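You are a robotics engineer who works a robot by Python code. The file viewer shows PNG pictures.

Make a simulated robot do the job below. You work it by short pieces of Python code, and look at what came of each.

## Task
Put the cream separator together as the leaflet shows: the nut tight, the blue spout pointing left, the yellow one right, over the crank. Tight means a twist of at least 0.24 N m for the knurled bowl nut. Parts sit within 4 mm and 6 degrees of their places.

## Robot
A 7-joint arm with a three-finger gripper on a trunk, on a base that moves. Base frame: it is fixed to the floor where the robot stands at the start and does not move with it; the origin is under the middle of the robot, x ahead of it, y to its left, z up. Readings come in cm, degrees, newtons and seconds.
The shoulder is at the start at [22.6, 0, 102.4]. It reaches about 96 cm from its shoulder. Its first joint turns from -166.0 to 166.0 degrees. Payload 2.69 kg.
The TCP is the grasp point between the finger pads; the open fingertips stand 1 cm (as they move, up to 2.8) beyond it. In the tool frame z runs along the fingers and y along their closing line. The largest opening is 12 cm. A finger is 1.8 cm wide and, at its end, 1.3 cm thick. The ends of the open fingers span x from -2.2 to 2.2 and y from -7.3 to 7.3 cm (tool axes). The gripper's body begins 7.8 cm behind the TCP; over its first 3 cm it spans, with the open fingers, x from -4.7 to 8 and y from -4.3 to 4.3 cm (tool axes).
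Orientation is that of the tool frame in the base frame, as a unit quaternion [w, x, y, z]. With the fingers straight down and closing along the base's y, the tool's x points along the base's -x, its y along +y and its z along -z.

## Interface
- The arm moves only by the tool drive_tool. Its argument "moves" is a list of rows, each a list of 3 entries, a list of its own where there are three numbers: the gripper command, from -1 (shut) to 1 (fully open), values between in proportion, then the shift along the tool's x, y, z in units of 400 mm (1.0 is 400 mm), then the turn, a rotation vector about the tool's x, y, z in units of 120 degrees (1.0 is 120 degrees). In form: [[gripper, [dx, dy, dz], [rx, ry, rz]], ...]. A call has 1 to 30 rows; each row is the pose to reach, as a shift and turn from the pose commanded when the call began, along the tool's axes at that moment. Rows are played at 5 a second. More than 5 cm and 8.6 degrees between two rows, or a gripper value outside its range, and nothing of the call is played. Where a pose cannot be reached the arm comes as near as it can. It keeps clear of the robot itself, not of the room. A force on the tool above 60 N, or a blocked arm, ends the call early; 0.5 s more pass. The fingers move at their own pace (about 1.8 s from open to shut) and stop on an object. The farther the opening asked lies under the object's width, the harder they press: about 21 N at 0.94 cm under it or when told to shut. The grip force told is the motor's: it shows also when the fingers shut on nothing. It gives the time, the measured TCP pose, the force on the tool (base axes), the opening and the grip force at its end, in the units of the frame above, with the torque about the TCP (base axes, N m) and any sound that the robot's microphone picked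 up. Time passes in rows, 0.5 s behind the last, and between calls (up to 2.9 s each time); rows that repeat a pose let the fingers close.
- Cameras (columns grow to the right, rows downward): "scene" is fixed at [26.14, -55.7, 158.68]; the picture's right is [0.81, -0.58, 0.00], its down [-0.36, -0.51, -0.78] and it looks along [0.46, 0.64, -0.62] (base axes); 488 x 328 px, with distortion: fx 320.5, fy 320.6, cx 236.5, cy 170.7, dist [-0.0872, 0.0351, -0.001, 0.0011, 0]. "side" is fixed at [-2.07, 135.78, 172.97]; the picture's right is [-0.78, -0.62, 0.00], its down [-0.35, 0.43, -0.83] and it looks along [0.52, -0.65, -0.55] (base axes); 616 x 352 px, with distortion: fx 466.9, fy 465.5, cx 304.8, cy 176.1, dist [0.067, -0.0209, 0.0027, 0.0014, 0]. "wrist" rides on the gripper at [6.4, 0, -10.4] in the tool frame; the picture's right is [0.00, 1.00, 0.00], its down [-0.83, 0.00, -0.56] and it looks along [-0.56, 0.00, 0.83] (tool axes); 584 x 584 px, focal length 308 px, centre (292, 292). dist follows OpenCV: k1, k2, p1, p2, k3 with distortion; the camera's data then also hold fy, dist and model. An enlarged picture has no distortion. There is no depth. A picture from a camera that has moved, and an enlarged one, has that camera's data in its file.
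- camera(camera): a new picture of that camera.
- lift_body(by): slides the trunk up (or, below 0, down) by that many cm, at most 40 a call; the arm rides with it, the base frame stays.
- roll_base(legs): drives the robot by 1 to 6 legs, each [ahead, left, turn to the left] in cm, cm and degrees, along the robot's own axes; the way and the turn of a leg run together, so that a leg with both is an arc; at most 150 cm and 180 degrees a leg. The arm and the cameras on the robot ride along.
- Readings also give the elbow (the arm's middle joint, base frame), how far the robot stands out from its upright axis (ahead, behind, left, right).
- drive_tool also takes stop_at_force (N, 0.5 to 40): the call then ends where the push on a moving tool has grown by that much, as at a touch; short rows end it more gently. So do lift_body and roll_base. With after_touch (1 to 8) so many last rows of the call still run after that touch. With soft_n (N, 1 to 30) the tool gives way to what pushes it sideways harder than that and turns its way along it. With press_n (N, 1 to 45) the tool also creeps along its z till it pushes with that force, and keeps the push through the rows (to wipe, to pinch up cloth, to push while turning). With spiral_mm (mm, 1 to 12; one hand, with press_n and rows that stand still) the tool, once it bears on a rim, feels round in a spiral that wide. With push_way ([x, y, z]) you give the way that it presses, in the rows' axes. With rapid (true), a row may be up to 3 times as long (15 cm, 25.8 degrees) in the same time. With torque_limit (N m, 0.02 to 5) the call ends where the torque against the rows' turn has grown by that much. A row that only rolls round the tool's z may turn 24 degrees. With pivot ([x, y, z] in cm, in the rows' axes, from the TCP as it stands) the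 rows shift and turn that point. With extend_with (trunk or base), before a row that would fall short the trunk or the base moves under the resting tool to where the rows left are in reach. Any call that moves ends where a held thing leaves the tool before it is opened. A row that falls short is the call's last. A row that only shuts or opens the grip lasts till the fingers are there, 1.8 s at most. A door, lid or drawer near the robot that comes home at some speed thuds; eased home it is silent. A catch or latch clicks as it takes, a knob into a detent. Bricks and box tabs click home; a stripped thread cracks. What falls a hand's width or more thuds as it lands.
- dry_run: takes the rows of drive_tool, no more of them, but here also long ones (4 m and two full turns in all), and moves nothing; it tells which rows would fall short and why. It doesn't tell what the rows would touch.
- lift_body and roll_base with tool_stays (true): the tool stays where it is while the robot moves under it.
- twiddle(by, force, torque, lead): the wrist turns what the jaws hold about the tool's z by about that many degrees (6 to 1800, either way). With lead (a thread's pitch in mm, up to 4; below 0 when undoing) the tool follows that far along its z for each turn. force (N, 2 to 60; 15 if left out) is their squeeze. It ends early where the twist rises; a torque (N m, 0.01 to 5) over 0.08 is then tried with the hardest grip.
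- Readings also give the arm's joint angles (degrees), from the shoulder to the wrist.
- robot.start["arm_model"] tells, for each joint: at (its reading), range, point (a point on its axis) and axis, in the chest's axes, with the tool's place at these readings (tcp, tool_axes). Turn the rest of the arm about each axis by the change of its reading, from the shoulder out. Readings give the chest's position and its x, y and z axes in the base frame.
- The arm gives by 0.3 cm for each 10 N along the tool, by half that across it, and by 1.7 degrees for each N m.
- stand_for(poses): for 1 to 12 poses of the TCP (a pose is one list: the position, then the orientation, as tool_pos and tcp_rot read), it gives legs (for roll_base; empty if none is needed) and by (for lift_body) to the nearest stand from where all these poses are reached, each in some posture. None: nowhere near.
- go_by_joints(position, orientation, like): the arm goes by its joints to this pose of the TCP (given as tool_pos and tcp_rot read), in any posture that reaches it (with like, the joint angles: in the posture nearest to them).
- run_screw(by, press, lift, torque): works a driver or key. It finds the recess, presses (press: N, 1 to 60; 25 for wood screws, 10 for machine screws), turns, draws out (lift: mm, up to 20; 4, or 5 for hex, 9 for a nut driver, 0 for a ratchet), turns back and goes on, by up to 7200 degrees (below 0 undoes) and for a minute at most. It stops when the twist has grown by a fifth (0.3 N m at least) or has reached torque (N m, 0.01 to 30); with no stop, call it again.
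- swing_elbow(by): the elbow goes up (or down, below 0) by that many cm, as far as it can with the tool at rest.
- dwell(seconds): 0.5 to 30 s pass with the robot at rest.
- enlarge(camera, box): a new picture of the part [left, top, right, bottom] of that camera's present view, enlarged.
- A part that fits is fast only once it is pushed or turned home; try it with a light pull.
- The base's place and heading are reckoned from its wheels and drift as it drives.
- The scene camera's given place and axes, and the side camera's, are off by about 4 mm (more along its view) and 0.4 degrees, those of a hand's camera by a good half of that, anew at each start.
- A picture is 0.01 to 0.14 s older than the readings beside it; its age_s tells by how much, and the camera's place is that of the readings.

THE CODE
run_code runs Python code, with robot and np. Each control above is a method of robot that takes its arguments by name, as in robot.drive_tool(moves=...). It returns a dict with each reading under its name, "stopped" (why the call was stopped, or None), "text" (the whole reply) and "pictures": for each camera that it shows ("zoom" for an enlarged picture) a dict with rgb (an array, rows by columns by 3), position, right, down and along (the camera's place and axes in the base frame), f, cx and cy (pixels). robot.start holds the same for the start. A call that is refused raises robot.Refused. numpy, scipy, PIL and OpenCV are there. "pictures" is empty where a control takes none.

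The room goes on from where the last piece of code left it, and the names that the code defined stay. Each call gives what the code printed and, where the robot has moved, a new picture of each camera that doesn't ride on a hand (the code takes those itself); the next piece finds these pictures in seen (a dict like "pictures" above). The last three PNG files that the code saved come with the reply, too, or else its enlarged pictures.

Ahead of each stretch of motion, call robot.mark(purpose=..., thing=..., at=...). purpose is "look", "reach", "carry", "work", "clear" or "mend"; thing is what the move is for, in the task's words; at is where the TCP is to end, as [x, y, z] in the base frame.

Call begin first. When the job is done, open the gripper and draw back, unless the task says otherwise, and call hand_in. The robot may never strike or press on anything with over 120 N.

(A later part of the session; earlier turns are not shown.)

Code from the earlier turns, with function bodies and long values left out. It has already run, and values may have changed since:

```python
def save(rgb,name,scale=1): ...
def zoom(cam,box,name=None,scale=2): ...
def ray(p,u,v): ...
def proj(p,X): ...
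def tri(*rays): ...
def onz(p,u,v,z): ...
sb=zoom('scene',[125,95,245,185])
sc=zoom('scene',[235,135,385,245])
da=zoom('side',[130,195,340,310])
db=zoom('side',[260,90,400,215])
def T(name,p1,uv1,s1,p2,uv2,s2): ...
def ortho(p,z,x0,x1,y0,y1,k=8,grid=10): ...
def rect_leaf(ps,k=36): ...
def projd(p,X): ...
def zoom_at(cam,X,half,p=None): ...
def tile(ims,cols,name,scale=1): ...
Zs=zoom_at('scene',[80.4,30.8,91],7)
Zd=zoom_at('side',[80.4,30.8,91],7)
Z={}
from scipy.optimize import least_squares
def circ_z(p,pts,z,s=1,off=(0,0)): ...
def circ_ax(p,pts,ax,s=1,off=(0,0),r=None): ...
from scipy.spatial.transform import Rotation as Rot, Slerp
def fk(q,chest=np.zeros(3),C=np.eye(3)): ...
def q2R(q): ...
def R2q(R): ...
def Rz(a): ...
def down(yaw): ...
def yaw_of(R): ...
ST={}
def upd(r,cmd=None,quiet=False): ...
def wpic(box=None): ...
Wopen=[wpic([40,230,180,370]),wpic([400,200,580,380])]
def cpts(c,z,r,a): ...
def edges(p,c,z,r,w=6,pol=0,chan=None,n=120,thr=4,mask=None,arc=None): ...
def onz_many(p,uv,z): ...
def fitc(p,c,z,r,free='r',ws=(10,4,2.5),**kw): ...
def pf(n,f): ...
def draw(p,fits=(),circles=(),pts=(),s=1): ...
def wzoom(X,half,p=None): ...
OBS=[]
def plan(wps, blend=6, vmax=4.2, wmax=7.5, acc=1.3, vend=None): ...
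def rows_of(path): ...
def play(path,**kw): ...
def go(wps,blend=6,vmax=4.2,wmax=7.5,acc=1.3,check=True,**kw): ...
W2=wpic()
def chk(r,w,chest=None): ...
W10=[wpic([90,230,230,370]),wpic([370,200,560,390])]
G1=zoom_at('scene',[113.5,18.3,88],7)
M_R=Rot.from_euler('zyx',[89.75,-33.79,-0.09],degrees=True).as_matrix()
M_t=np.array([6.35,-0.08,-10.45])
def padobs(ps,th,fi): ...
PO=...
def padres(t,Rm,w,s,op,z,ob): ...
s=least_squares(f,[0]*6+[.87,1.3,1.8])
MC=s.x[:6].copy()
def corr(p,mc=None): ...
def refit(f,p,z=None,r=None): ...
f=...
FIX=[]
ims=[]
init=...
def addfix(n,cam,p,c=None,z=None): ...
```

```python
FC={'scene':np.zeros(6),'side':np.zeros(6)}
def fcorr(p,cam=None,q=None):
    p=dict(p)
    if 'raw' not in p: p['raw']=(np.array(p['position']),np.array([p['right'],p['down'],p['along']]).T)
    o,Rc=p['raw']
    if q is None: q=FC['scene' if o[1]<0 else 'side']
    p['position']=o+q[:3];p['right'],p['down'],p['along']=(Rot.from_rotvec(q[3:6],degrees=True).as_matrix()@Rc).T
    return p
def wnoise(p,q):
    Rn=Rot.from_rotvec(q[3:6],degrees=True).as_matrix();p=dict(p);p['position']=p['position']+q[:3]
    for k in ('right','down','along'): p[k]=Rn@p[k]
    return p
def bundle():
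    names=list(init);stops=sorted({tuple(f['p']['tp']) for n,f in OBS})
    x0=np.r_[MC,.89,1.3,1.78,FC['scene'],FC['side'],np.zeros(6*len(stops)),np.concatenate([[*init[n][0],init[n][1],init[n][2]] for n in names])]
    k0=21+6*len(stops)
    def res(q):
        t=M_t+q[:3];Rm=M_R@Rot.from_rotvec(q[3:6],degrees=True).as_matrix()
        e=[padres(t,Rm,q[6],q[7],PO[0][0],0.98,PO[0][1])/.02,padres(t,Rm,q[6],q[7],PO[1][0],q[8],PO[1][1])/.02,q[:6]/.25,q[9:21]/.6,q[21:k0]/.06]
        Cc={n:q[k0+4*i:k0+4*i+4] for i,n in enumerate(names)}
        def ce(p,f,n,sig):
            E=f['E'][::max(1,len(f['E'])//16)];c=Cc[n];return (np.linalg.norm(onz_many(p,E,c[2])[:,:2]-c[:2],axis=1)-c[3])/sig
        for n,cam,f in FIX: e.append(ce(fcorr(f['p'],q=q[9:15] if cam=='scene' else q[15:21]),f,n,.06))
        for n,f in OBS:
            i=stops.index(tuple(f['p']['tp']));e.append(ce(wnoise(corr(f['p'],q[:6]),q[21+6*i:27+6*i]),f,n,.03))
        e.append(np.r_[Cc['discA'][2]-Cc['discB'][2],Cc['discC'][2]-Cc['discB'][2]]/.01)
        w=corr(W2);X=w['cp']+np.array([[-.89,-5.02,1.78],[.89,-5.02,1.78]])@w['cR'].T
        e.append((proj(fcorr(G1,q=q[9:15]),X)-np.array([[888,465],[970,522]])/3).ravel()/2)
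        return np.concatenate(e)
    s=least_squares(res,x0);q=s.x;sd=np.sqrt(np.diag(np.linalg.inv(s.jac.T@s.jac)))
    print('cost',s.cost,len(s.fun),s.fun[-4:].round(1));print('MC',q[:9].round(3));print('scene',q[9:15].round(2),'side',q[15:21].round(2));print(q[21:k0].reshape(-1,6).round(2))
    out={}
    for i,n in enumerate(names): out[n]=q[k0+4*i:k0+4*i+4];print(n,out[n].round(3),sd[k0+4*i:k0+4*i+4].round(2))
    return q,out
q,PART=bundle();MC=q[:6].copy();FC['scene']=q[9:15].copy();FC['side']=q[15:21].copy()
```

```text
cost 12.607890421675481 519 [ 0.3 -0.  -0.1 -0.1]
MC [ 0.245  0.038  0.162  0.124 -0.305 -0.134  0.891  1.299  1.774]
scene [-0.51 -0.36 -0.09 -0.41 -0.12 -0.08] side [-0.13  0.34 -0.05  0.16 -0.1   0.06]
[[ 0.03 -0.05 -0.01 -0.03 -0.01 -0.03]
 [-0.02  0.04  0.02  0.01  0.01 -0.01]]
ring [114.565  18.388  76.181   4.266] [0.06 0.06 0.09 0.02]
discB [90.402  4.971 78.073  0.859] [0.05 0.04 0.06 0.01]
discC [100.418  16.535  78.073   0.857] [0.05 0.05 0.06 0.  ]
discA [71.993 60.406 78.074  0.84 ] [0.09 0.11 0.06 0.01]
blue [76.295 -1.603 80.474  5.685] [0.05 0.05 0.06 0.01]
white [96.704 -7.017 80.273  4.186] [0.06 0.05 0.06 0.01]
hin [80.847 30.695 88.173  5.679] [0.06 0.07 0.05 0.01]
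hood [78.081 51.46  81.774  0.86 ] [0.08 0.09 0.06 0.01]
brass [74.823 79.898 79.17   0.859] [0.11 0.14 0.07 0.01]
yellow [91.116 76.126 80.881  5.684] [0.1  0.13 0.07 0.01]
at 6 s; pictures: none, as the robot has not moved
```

```python
def ext(op): return 2.8-6.3+np.sqrt(6.3**2-(op/2-1.57)**2)
def sync(w=None,k=1.):
    # best estimate of the commanded pose in free air
    w=corr(w or wpic());p=(w['cp']+ST['p'])/2;R=Rot.from_matrix([w['cR'],ST['R']]).mean().as_matrix()
    print('  sync',(p-ST['cp']).round(2),Rot.from_matrix(R@ST['cR'].T).as_rotvec(degrees=True).round(2),'cam-read',(w['cp']-ST['p']).round(2))
    ST['cp']=ST['cp']+k*(p-ST['cp']);ST['cR']=Rot.from_rotvec(k*Rot.from_matrix(R@ST['cR'].T).as_rotvec()).as_matrix()@ST['cR']
def line(to,step,g=None,R=None):
    p0=ST['cp'];to=np.array(to,float);n=max(1,int(np.ceil(np.linalg.norm(to-p0)/step-1e-6)));sl=Slerp([0,1],Rot.from_matrix([ST['cR'],ST['cR'] if R is None else R]))
    return [(p0+(to-p0)*(i+1)/n,sl((i+1)/n).as_matrix(),ST['g'] if g is None else g) for i in range(n)]
sync(W2)
RG=PART['ring'][:2]
robot.mark(purpose='reach',thing='sealing ring',at=[*RG,78.0])
r=go([((*RG,82),down(85),9.3),((*RG,78.7),down(85),9.3)],blend=2)
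W3=corr(wpic());f=pf('ring',fitc(W3,RG,76.2,4.266,free='z',chan=[1,0,-1],pol=-1));sync(W3,0)
save(draw(W3,[f],pts=[ST['p']+[0,0,-2.5]],s=1.5),'a.png')
tile([zoom_at('scene',[114.5,18.4,78],6)['rgb'],zoom_at('side',[111,21,100],14)['rgb']],2,'b.png',1.5)
```

```text
sync [0.01 0.25 0.04] [0.19 0.09 0.01] cam-read [ 0.09 -0.08 -0.09]
t 7.1 stop None pos [114.57, 18.13, 78.68] yaw 84.9 z [ 0.0055 -0.0031 -1.    ] F [0.2, -0.8, 0.6] T [-0.01, 0.0, 0.01] open 9.23 0.1
  q [44.7, 91.2, -92.4, 57.0, 92.1, -88.4, -62.7] elbow [79.68, 7.53, 102.73] base [26.1, 21.76, 9.6] chest [38.37, 23.8, 102.47]
   {"joints allow a turn about the tool's z of": [230.0, -100.0]}
ring c [114.49  18.42] z 76.22 r 4.266 n 118 rms 0.010
  sync [-0.02 -0.15 -0.04] [-0.15 -0.24 -0.13] cam-read [-0.05  0.22 -0.04]
at 7 s; pictures: scene, side, a.png, b.png
```

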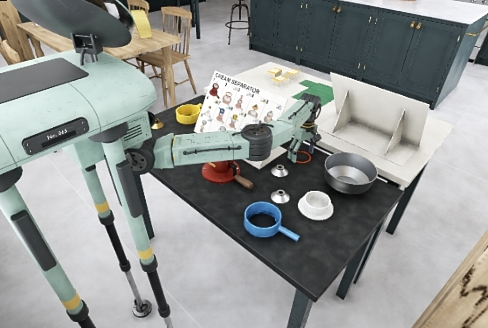

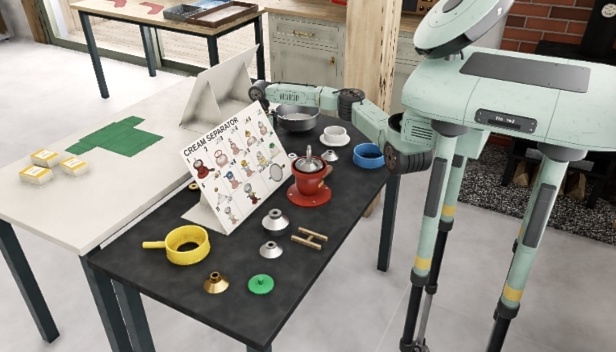

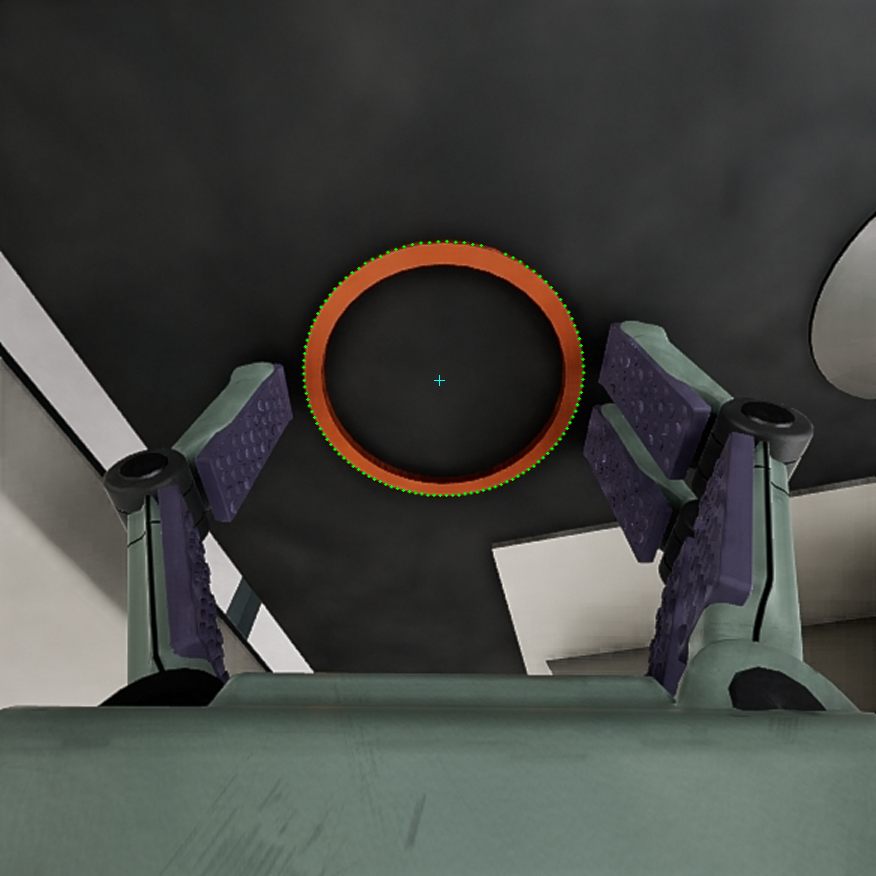

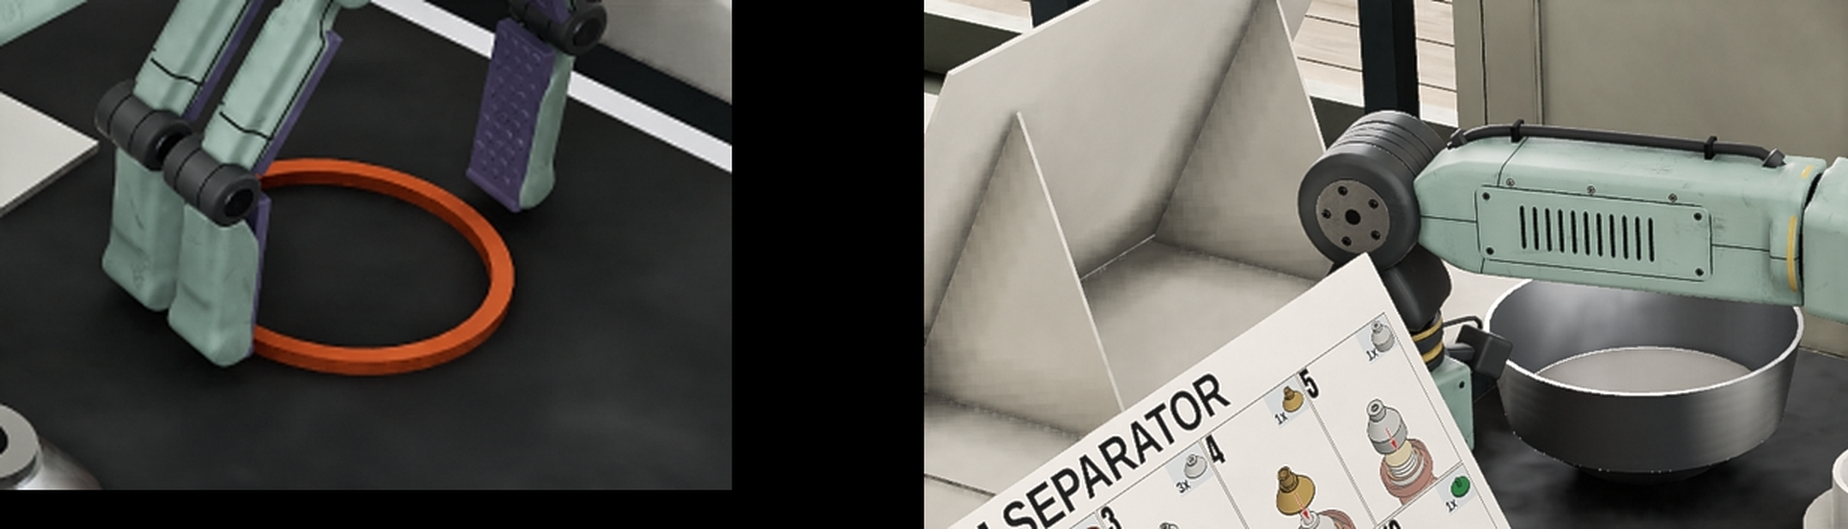

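```python
def sync(w=None,k=1.):
    w=corr(w or wpic());p=w['cp'];R=Rot.from_matrix(w['cR']).as_matrix()
    print('  sync',(p-ST['cp']).round(2),Rot.from_matrix(R@ST['cR'].T).as_rotvec(degrees=True).round(2),'cam tcp',p.round(2),'z',R[:,2].round(4))
    ST['cp']=ST['cp']+k*(p-ST['cp']);ST['cR']=Rot.from_rotvec(k*Rot.from_matrix(R@ST['cR'].T).as_rotvec()).as_matrix()@ST['cR']
    return w
OBS.append(('ring',f))
sync(W3,.7)
r=play(line([114.52,18.4,78.2],.25,R=down(85))+[(np.array([114.52,18.4,z]),down(85),9.3) for z in np.arange(78.1,77.4,-.08)],stop_at_force=2.5)
print(r['text'])
W4=sync(None,0);f=pf('ring',fitc(W4,RG,76.2,4.266,free='z',chan=[1,0,-1],pol=-1))
save(zoom_at('scene',[114.5,18.4,78],6)['rgb'],'b.png',2)
```

```text
sync [-0.04 -0.04 -0.06] [-0.13 -0.17 -0.15] cam tcp [114.52  18.35  78.64] z [ 0.0029 -0.0023 -1.    ]
t 9.1 stop stopped in row 7: the force on the tool changed by as much as was asked; the commanded pose now lies on the row's line, as far along as the tool got pos [114.44, 18.12, 78.18] yaw 84.9 z [ 5.7e-03 -3.0e-04 -1.0e+00] F [-0.3, -0.4, -0.2] T [0.02, 0.05, 0.02] open 9.28 0.5
  q [44.6, 90.6, -92.4, 56.8, 91.6, -88.1, -62.7] elbow [79.75, 8.01, 102.72] base [26.09, 21.76, 9.6] chest [38.37, 23.8, 102.47]
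   {"joints allow a turn about the tool's z of": [230.0, -100.0], 'stopped in row 7': "the force on the tool changed by as much as was asked; the commanded pose now lies on the row's line, as far along as the tool got"}
time: 9.1
tool_pos: [114.44, 18.12, 78.18]
tcp_rot: [0.002, -0.675, 0.738, -0.002]
wrist_force: [-0.3, -0.4, -0.2]
ft_torque: [0.02, 0.05, 0.02]
opening: 9.28
finger_force: 0.5
joint angles: [44.6, 90.6, -92.4, 56.8, 91.6, -88.1, -62.7]
elbow: [79.75, 8.01, 102.72]
joints allow a turn about the tool's z of: [230.0, -100.0]
trunk travel left (down, up): [-60.1, 1.3]
robot x, y, heading: [26.09, 21.76, 9.6]
stands out: [93.4, 30.6, 30.6, 30.6]
chest position: [38.37, 23.8, 102.47]
chest axes: [[0.985, 0.1724, 0.0001], [-0.1724, 0.985, 0.0], [-0.0001, 0.0, 1.0]]
stopped in row 7: the force on the tool changed by as much as was asked; the commanded pose now lies on the row's line, as far along as the tool got
  sync [ 0.16 -0.02 -0.12] [-0.14  0.09  0.06] cam tcp [114.6   18.1   78.06] z [ 0.004  -0.0027 -1.    ]
ring c [114.56  18.17] z 76.24 r 4.266 n 118 rms 0.011
at 9 s; pictures: scene, side, b.png
```

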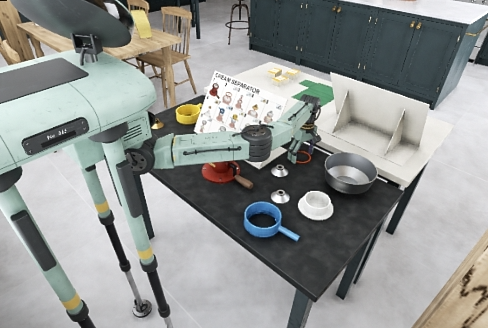

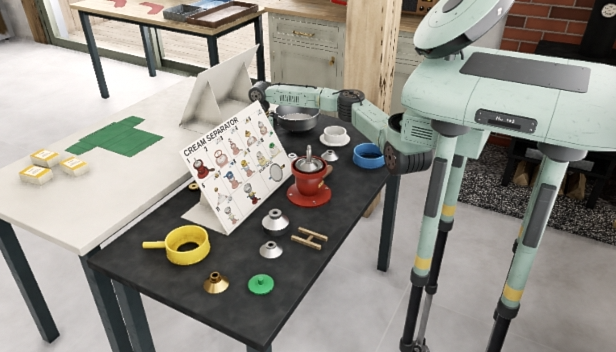

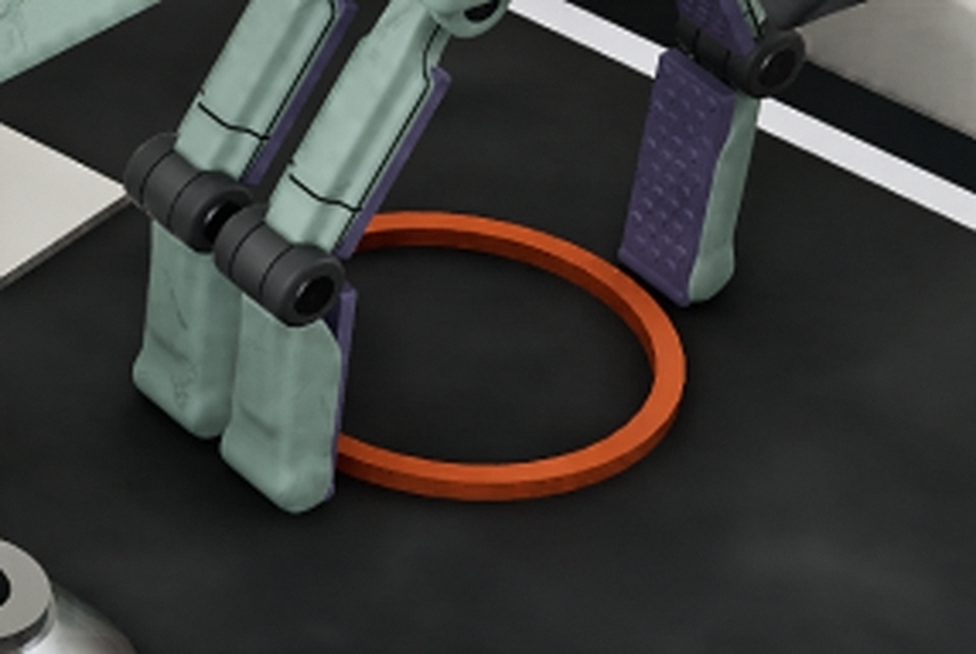

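```python
def grip(op,dp=(0,0,0),n=2):
    if np.any(dp): return play([(ST['cp']+np.array(dp),ST['cR'],op)]*(n+1))
    return play([(ST['cp'],ST['cR'],op)]*n)
def intool(w,f): return w['cR'].T@(np.r_[f['c'],f['z']]-w['cp'])
robot.mark(purpose='reach',thing='sealing ring',at=[*RG,78.2])
r=grip(7.8,(0,0,.06),3)
W5=sync(None,0);f=pf('ring',fitc(W5,RG,76.2,4.266,free='z',chan=[1,0,-1],pol=-1));print(intool(W5,f))
save(draw(W5,[f],s=1.5),'a.png');save(zoom_at('scene',[114.5,18.4,78],6)['rgb'],'b.png',2)
```

```text
t 10.4 stop None pos [114.59, 18.3, 78.27] yaw 85.2 z [ 0.0014 -0.0015 -1.    ] F [0.2, 0.0, 4.3] T [0.01, 0.03, 0.12] open 8.49 13.3
  q [44.6, 90.7, -92.2, 56.8, 91.7, -88.4, -63.2] elbow [79.75, 8.01, 102.72] base [26.1, 21.76, 9.6] chest [38.35, 23.8, 102.47]
   {'mean force': [-0.1, -0.28, 3.63], "joints allow a turn about the tool's z of": [230.0, -100.0]}
  sync [0.13 0.03 0.03] [-0.04  0.32  0.38] cam tcp [114.57  18.15  78.27] z [ 1.e-04 -9.e-04 -1.e+00]
ring c [114.57  18.21] z 76.24 r 4.266 n 120 rms 0.012
[-0.06898288  0.01370699  2.02135002]
at 10 s; pictures: scene, side, a.png, b.png
```

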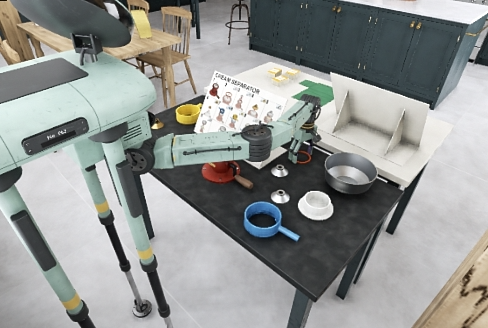

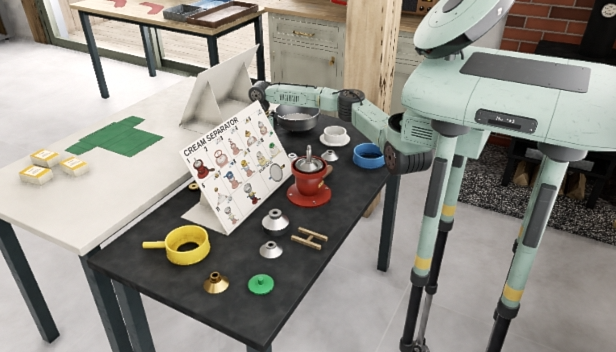

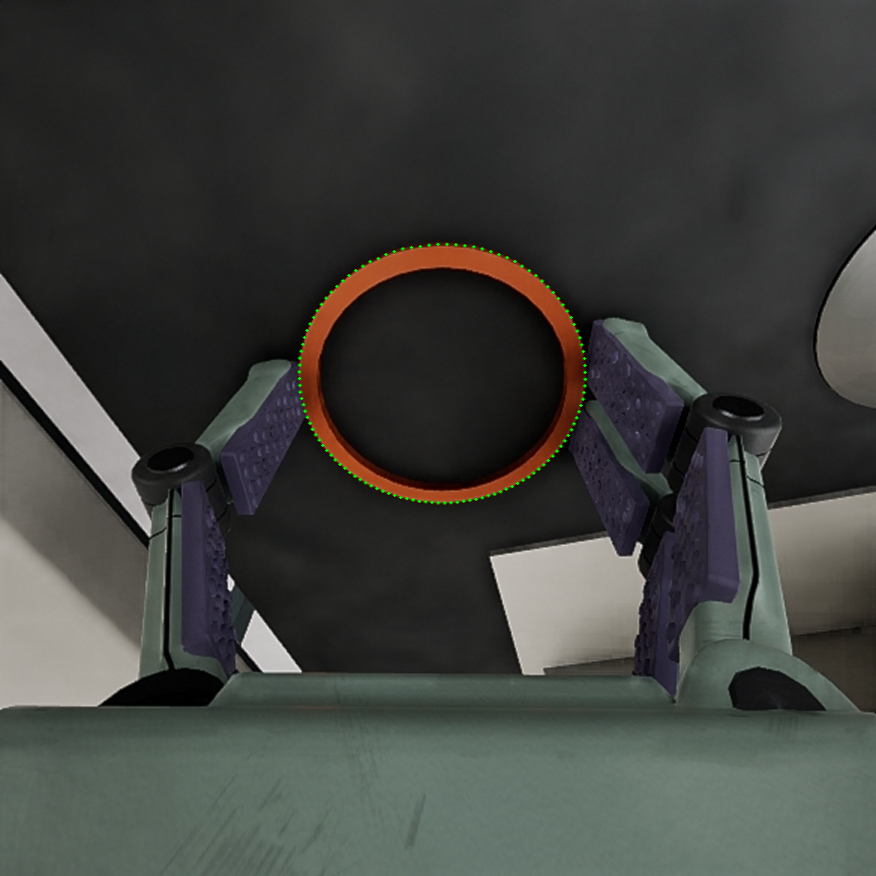

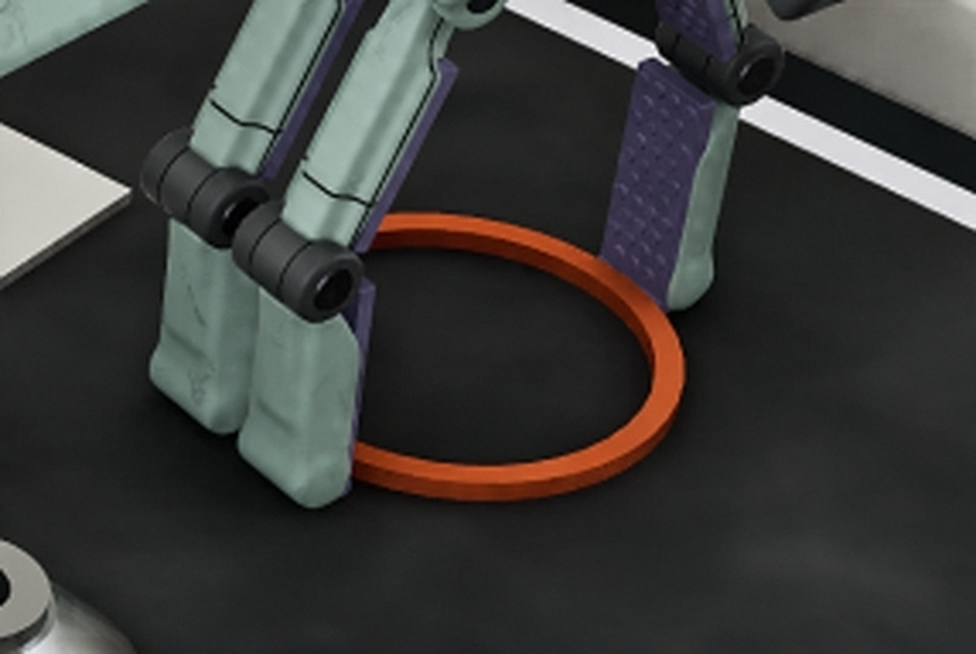

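```python
AX=PART['hin'][:2].copy();ZH=88.17;RH=5.68
robot.mark(purpose='carry',thing='sealing ring',at=[*AX,90.8])
r=go([((114.4,18,85),down(85)),((97,14.5,99),None),((*AX,102.5),down(85)),((*AX,93),down(85))],blend=[3,6,2.5])
w=sync(None,0)
fr=pf('ring',fitc(w,w['cp'],w['cp'][2]-2.02,4.266,free='z',chan=[1,0,-1],pol=-1,ws=(4,2.5)));print(intool(w,fr))
fh=pf('hin',fitc(w,AX,ZH,RH,free='z',chan=[1,0,0],pol=1,ws=(8,3,2)))
save(draw(w,[fr,fh],s=2),'a.png');save(zoom_at('side',[*AX,93],7)['rgb'],'b.png',2)
```

```text
t 14.3 stop None pos [80.91, 30.61, 93.22] yaw 85.1 z [-0.0086 -0.0025 -1.    ] F [0.1, 0.9, -0.2] T [-0.02, -0.01, 0.0] open 8.49 13.2
  q [71.6, 108.2, -72.2, 130.9, 115.7, -91.1, -12.8] elbow [67.27, -2.35, 114.69] base [26.1, 21.76, 9.6] chest [38.38, 23.8, 102.48]
   {"joints allow a turn about the tool's z of": [40.0, -160.0]}
  sync [ 0.18 -0.19  0.1 ] [-0.12  0.51  0.19] cam tcp [81.03 30.5  93.1 ] z [-0.0088 -0.0021 -1.    ]
ring c [80.99 30.56] z 91.08 r 4.266 n 104 rms 0.024
[-0.06525848  0.02869282  2.01959266]
hin c [80.83 30.46] z 88.18 r 5.680 n 74 rms 0.008
at 14 s; pictures: scene, side, a.png, b.png
```

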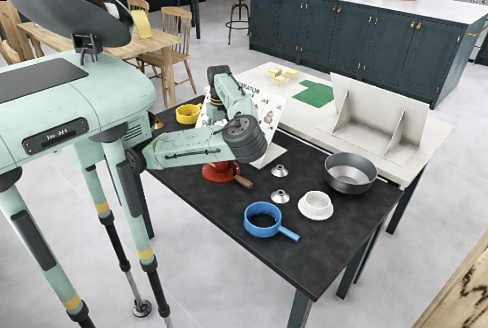

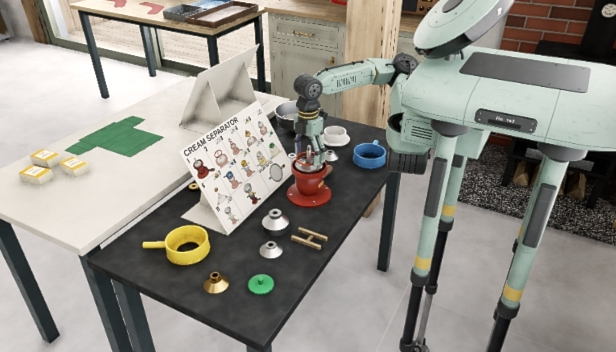

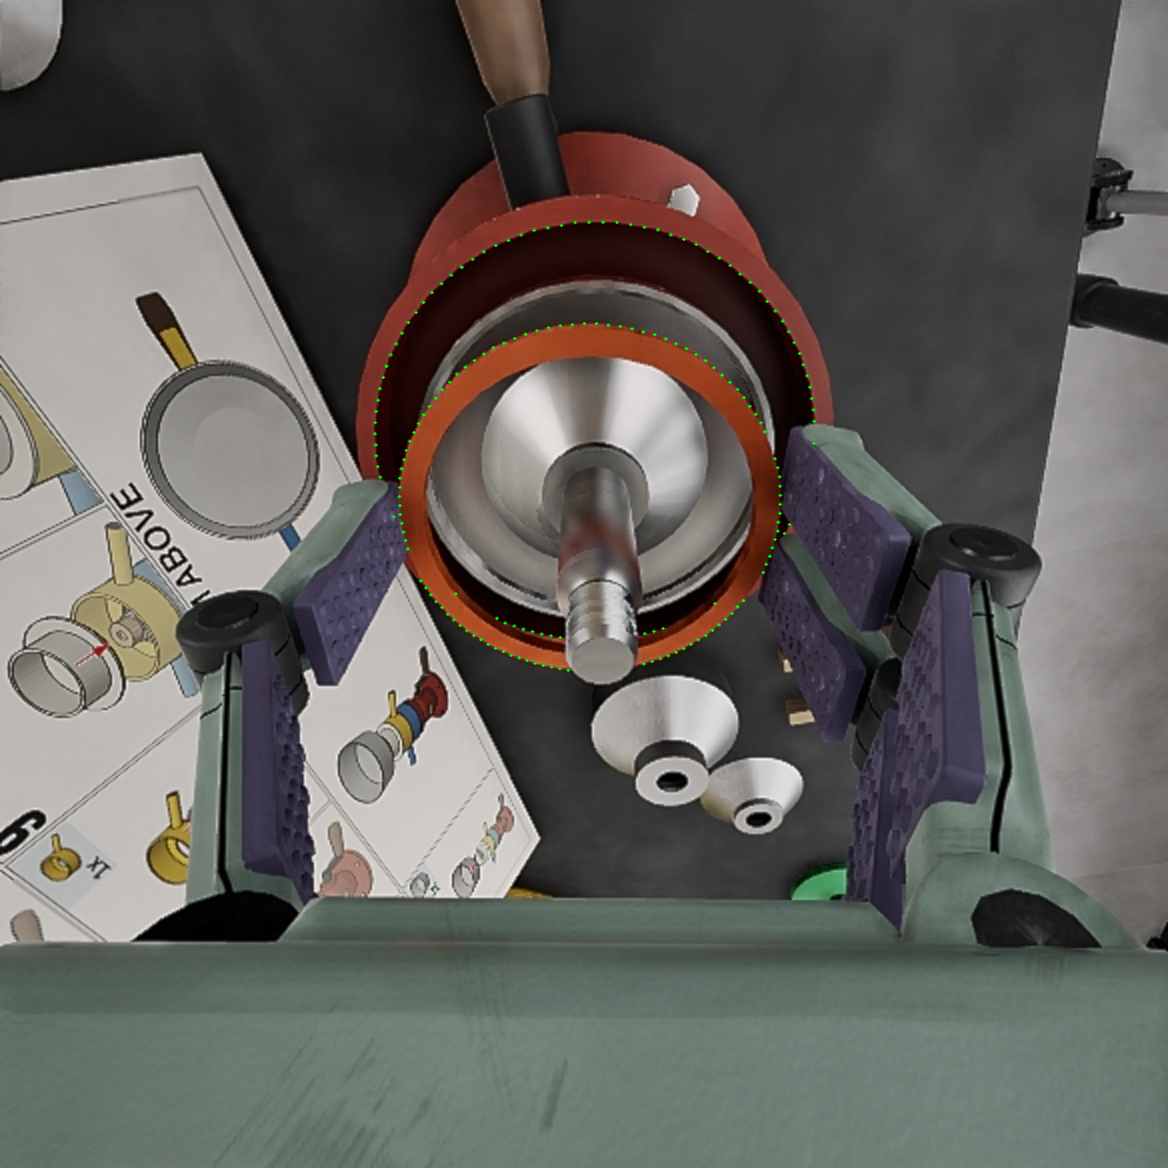

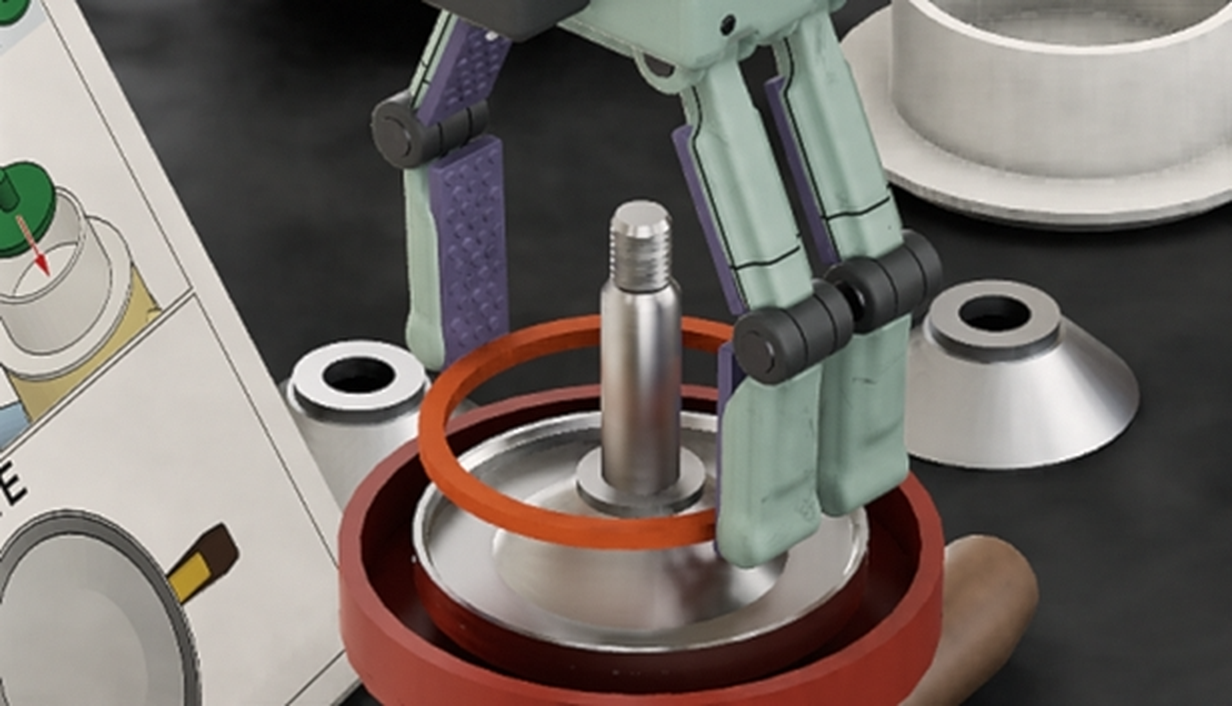

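```python
OBS.append(('hin',fh))
for n in ['hood','discA']:
    P=PART[n];p=corr(wzoom(P[:3],4,w));f=pf(n,fitc(p,P[:2]+(fh['c']-AX),P[2],.858,pol=1,ws=(6,3,2)));OBS.append((n,f))
SP=corr(wzoom([*AX,94.5],2,w));save(SP['rgb'],'c.png',1.5)
d=fh['c']-fr['c'];c=ST['cp'].copy();c[:2]+=d;Rk=Rot.from_rotvec([0.1,-.35,0],degrees=True).as_matrix()@ST['cR']
path=[(np.r_[c[:2],z],Rk,ST['g']) for z in [92.55,92.1,91.65,91.3,91.05,90.9,90.8,90.7,90.6,90.5,90.4,90.3]]
r=play(path,stop_at_force=2.5)
w=sync(None,0)
fr=pf('ring',fitc(w,w['cp'],w['cp'][2]-2.02,4.266,free='z',chan=[1,0,-1],pol=-1,ws=(4,2.5)));print(intool(w,fr))
fh=pf('hin',fitc(w,AX,ZH,RH,free='z',chan=[1,0,0],pol=1,ws=(8,3,2)))
save(wzoom([*AX,88.5],7.5,w)['rgb'],'a.png',2);save(zoom_at('side',[*AX,90],5)['rgb'],'b.png',2)
```

```text
hood c [78.05 51.25] z 81.77 r 0.862 n 120 rms 0.002
discA c [71.95 60.19] z 78.07 r 0.859 n 120 rms 0.003
t 16.5 stop stopped in row 9: the force on the tool changed by as much as was asked; the commanded pose now lies on the row's line, as far along as the tool got pos [80.81, 30.61, 91.03] yaw 85.1 z [ 2.8e-03 -1.0e-04 -1.0e+00] F [1.3, 1.1, -0.1] T [-0.02, 0.03, -0.05] open 8.49 13.1
  q [71.9, 107.4, -75.0, 133.1, 112.7, -88.6, -12.0] elbow [67.38, -2.96, 113.67] base [26.1, 21.76, 9.6] chest [38.38, 23.8, 102.49]
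   {"joints allow a turn about the tool's z of": [60.0, -160.0], 'stopped in row 9': "the force on the tool changed by as much as was asked; the commanded pose now lies on the row's line, as far along as the tool got"}
  sync [ 0.02  0.1  -0.16] [-0.05  0.1   0.12] cam tcp [80.83 30.71 90.87] z [ 0.0011 -0.001  -1.    ]
ring c [80.82 30.79] z 88.85 r 4.266 n 104 rms 0.019
[-0.07668755  0.01554457  2.02464678]
hin c [80.81 30.68] z 88.10 r 5.680 n 83 rms 0.007
at 17 s; pictures: scene, side, c.png, a.png, b.png
```

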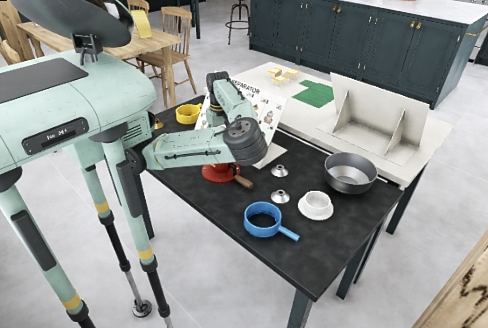

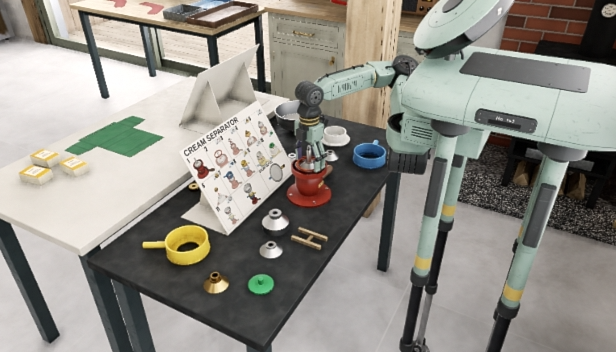

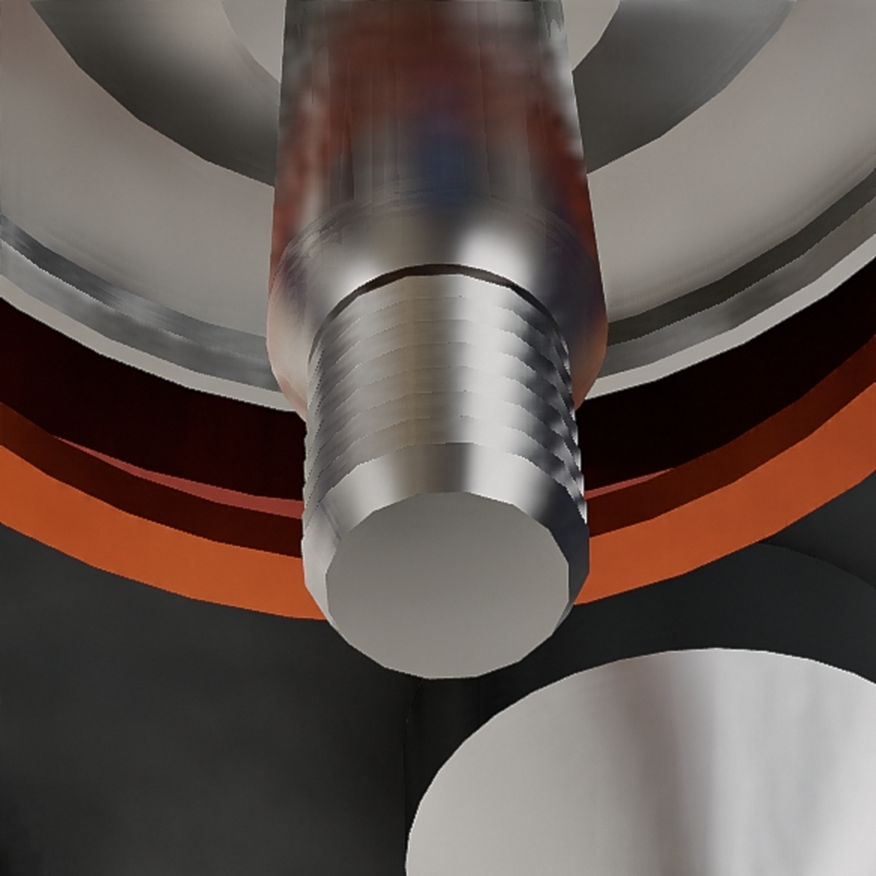

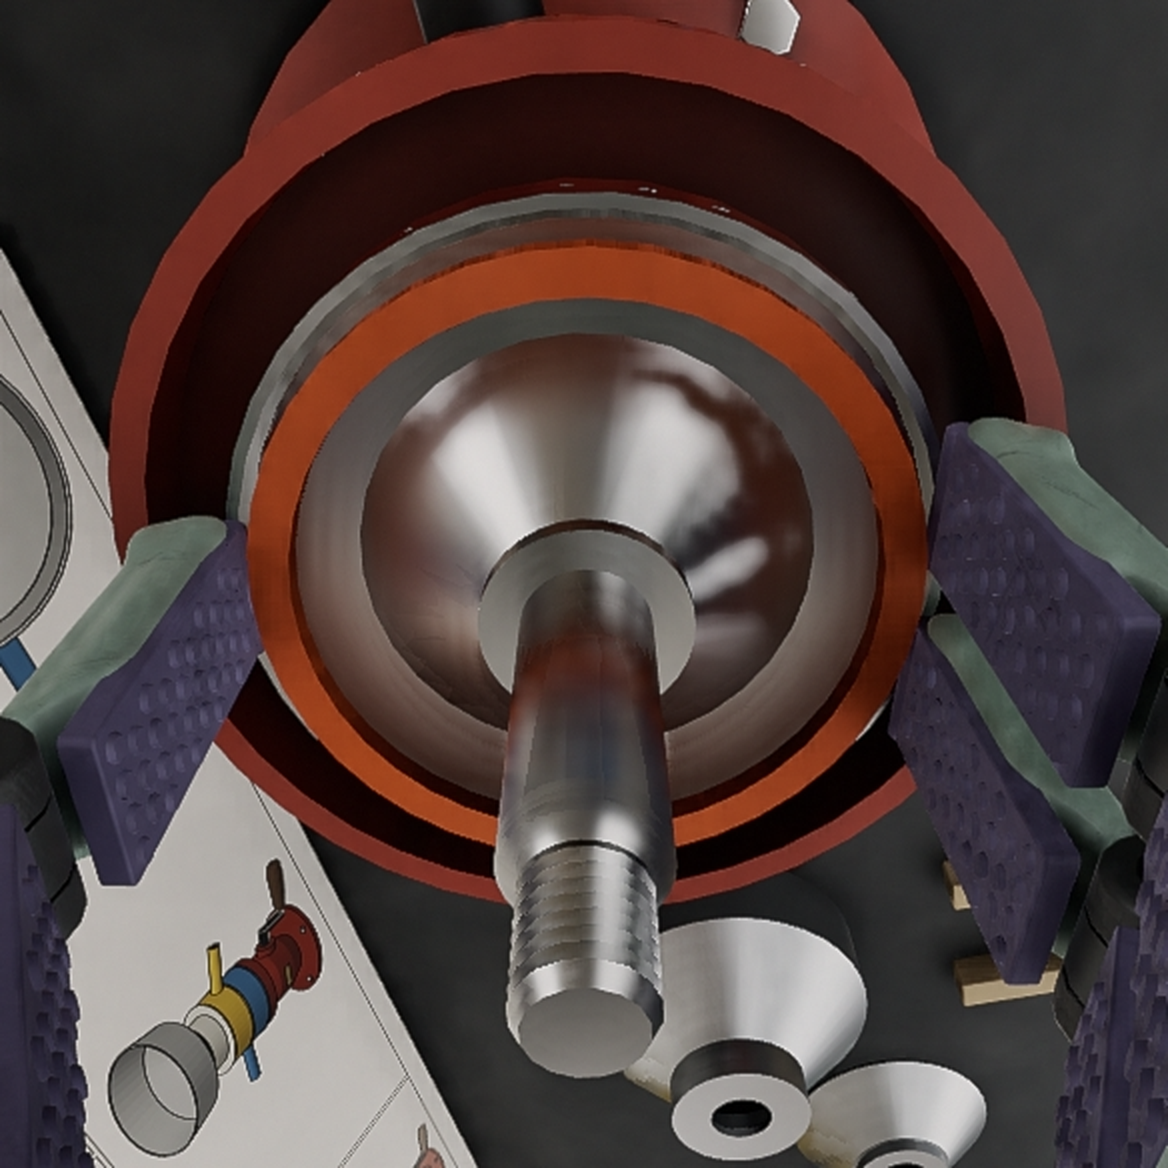

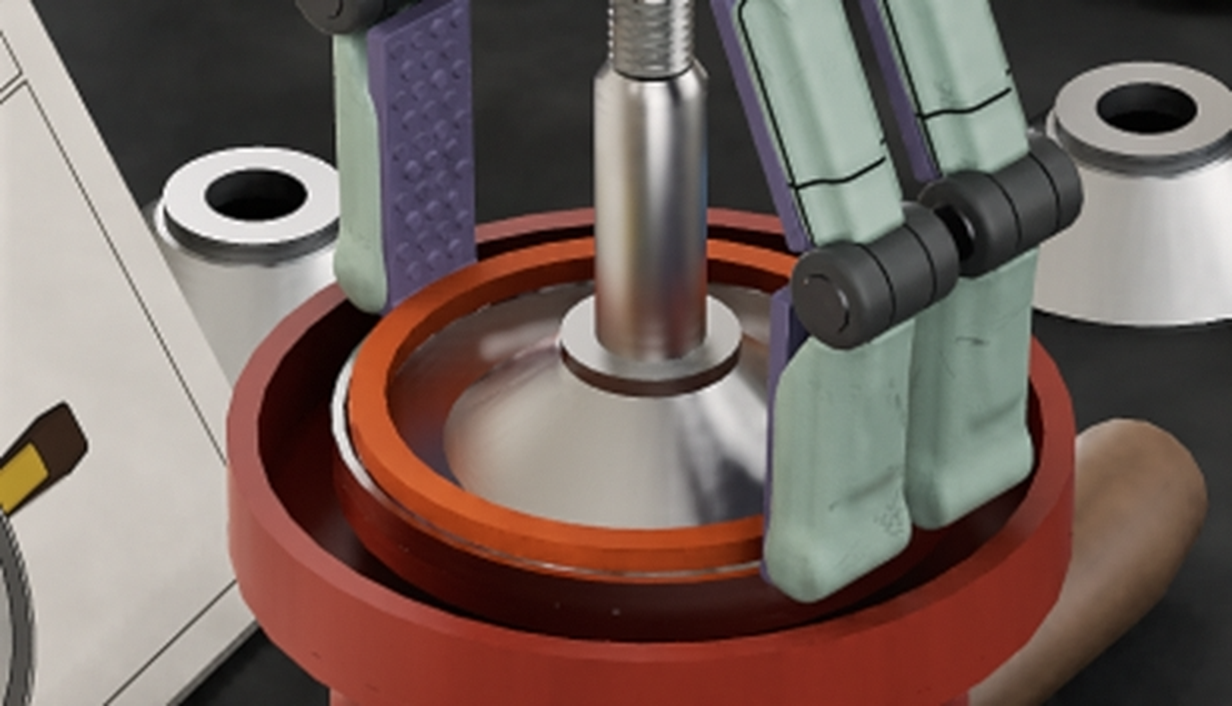

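```python
OBS.append(('hin',fh))
robot.mark(purpose='clear',thing='sealing ring',at=[*AX,90.8])
c=ST['cp']+[0,-.1,-.15]
r=play([(c,ST['cR'],7.8),(c,ST['cR'],9.4),(c,ST['cR'],9.4)])
w=sync(None,0)
fr=pf('ring',fitc(w,AX,88.3,4.266,free='z',chan=[1,0,-1],pol=-1,ws=(8,4,2.5)))
fh=pf('hin',fitc(w,AX,ZH,RH,free='z',chan=[1,0,0],pol=1,ws=(8,3,2)))
save(wzoom([*AX,88.5],7.5,w)['rgb'],'a.png',1.5);save(zoom_at('side',[*AX,90],5)['rgb'],'b.png',1.5)
```

```text
t 17.4 stop None pos [80.85, 30.43, 90.89] yaw 85.1 z [ 0.0015  0.0014 -1.    ] F [-0.2, 0.2, 0.4] T [0.04, -0.01, -0.05] open 9.4 0.1
  q [72.1, 107.2, -75.1, 133.2, 112.5, -88.6, -12.1] elbow [67.19, -2.84, 113.72] base [26.1, 21.76, 9.6] chest [38.38, 23.8, 102.49]
   {'mean force': [-0.18, 0.09, 0.22], "joints allow a turn about the tool's z of": [60.0, -160.0]}
  sync [-0.05 -0.03  0.01] [0.14 0.14 0.07] cam tcp [80.76 30.48 90.89] z [ 4.0e-04  2.3e-03 -1.0e+00]
ring c [80.78 30.56] z 88.46 r 4.266 n 100 rms 0.010
hin c [80.74 30.57] z 88.27 r 5.680 n 85 rms 0.007
at 17 s; pictures: scene, side, a.png, b.png
```

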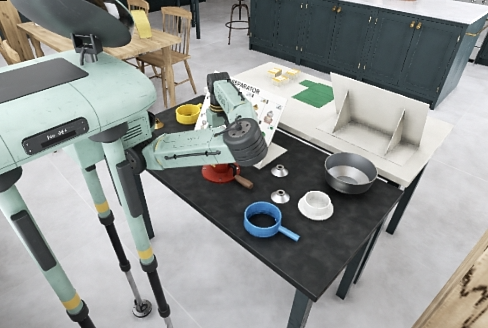

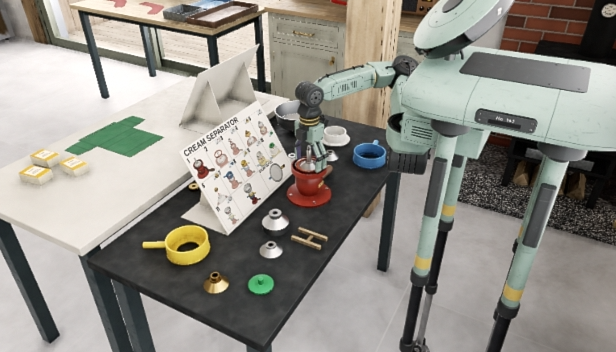

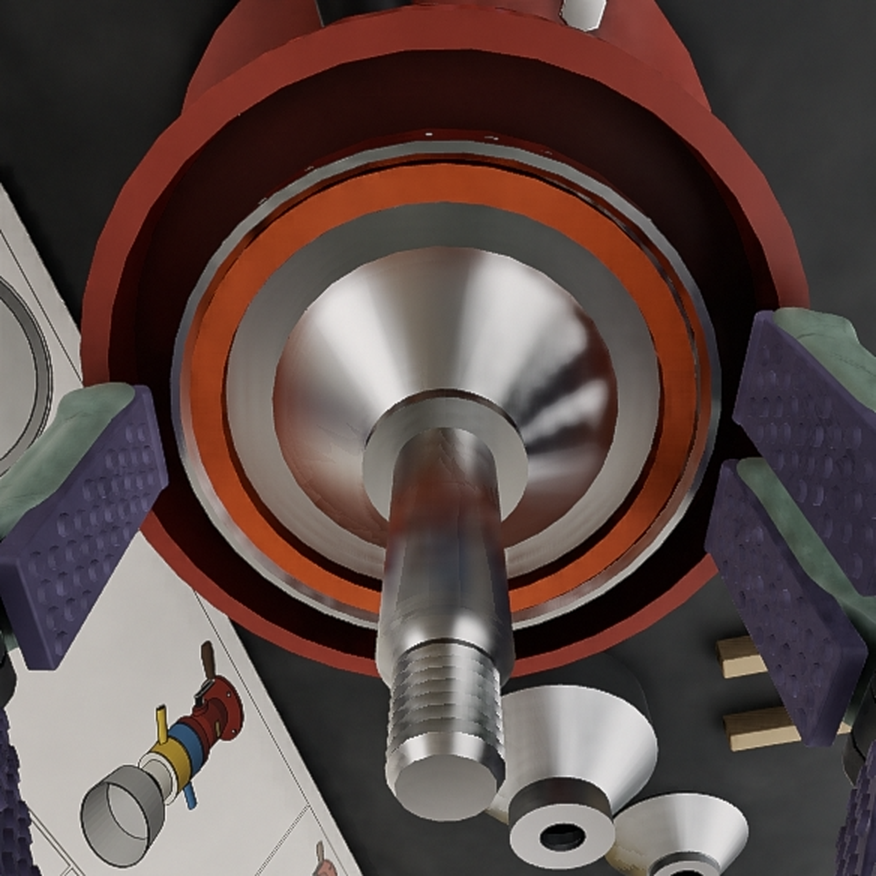

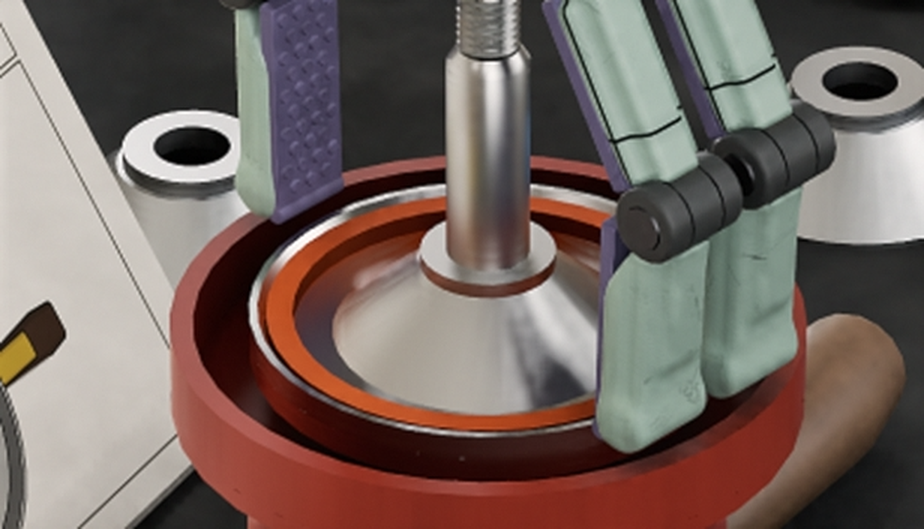

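```python
OBS.append(('hin',fh));sync(w,.5)
AX=np.array([80.8,30.6]);ZH=88.18
def hole(w,c,z,r=.858,name='hole',ws=(25,8,3),half=3):
    p=corr(wzoom([*c[:2],z],half,w));f=pf(name,fitc(p,c,z,r,free='z',pol=1,ws=ws));f['t']=intool(w,f);print('   in tool',f['t'].round(3));return f
P=PART['discB']
robot.mark(purpose='reach',thing='steel disc',at=[*P[:2],80.5])
r=go([((*AX,100.5),down(85),9.4),((87,13,96),None,4.4),((*P[:2],90),down(80),4.4),((*P[:2],82.5),down(80),4.4)],blend=[2.5,6,4])
w=sync(None,.5);f=hole(w,P,P[2])
tile([w['rgb'],draw(f['p'],[f])],2,'a.png',1.4)
```

```text
sync [-0.05 -0.03  0.01] [0.14 0.14 0.07] cam tcp [80.76 30.48 90.89] z [ 4.0e-04  2.3e-03 -1.0e+00]
t 20.7 stop None pos [90.49, 4.92, 82.5] yaw 80.1 z [ 2.0e-04  2.8e-03 -1.0e+00] F [1.3, 0.9, -1.0] T [-0.02, 0.01, 0.02] open 4.41 0.0
  q [90.9, 94.6, -87.9, 109.7, 95.2, -90.4, -51.3] elbow [57.05, -9.44, 105.33] base [26.1, 21.76, 9.6] chest [38.38, 23.8, 102.45]
   {"joints allow a turn about the tool's z of": [220.0, -120.0]}
  sync [ 0.16  0.06 -0.1 ] [0.07 0.   0.17] cam tcp [90.56  5.03 82.4 ] z [-1.0e-04  1.2e-03 -1.0e+00]
hole c [90.43  4.94] z 78.15 r 0.858 n 120 rms 0.001
   in tool [0.118 0.116 4.244]
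at 21 s; pictures: scene, side, a.png
```

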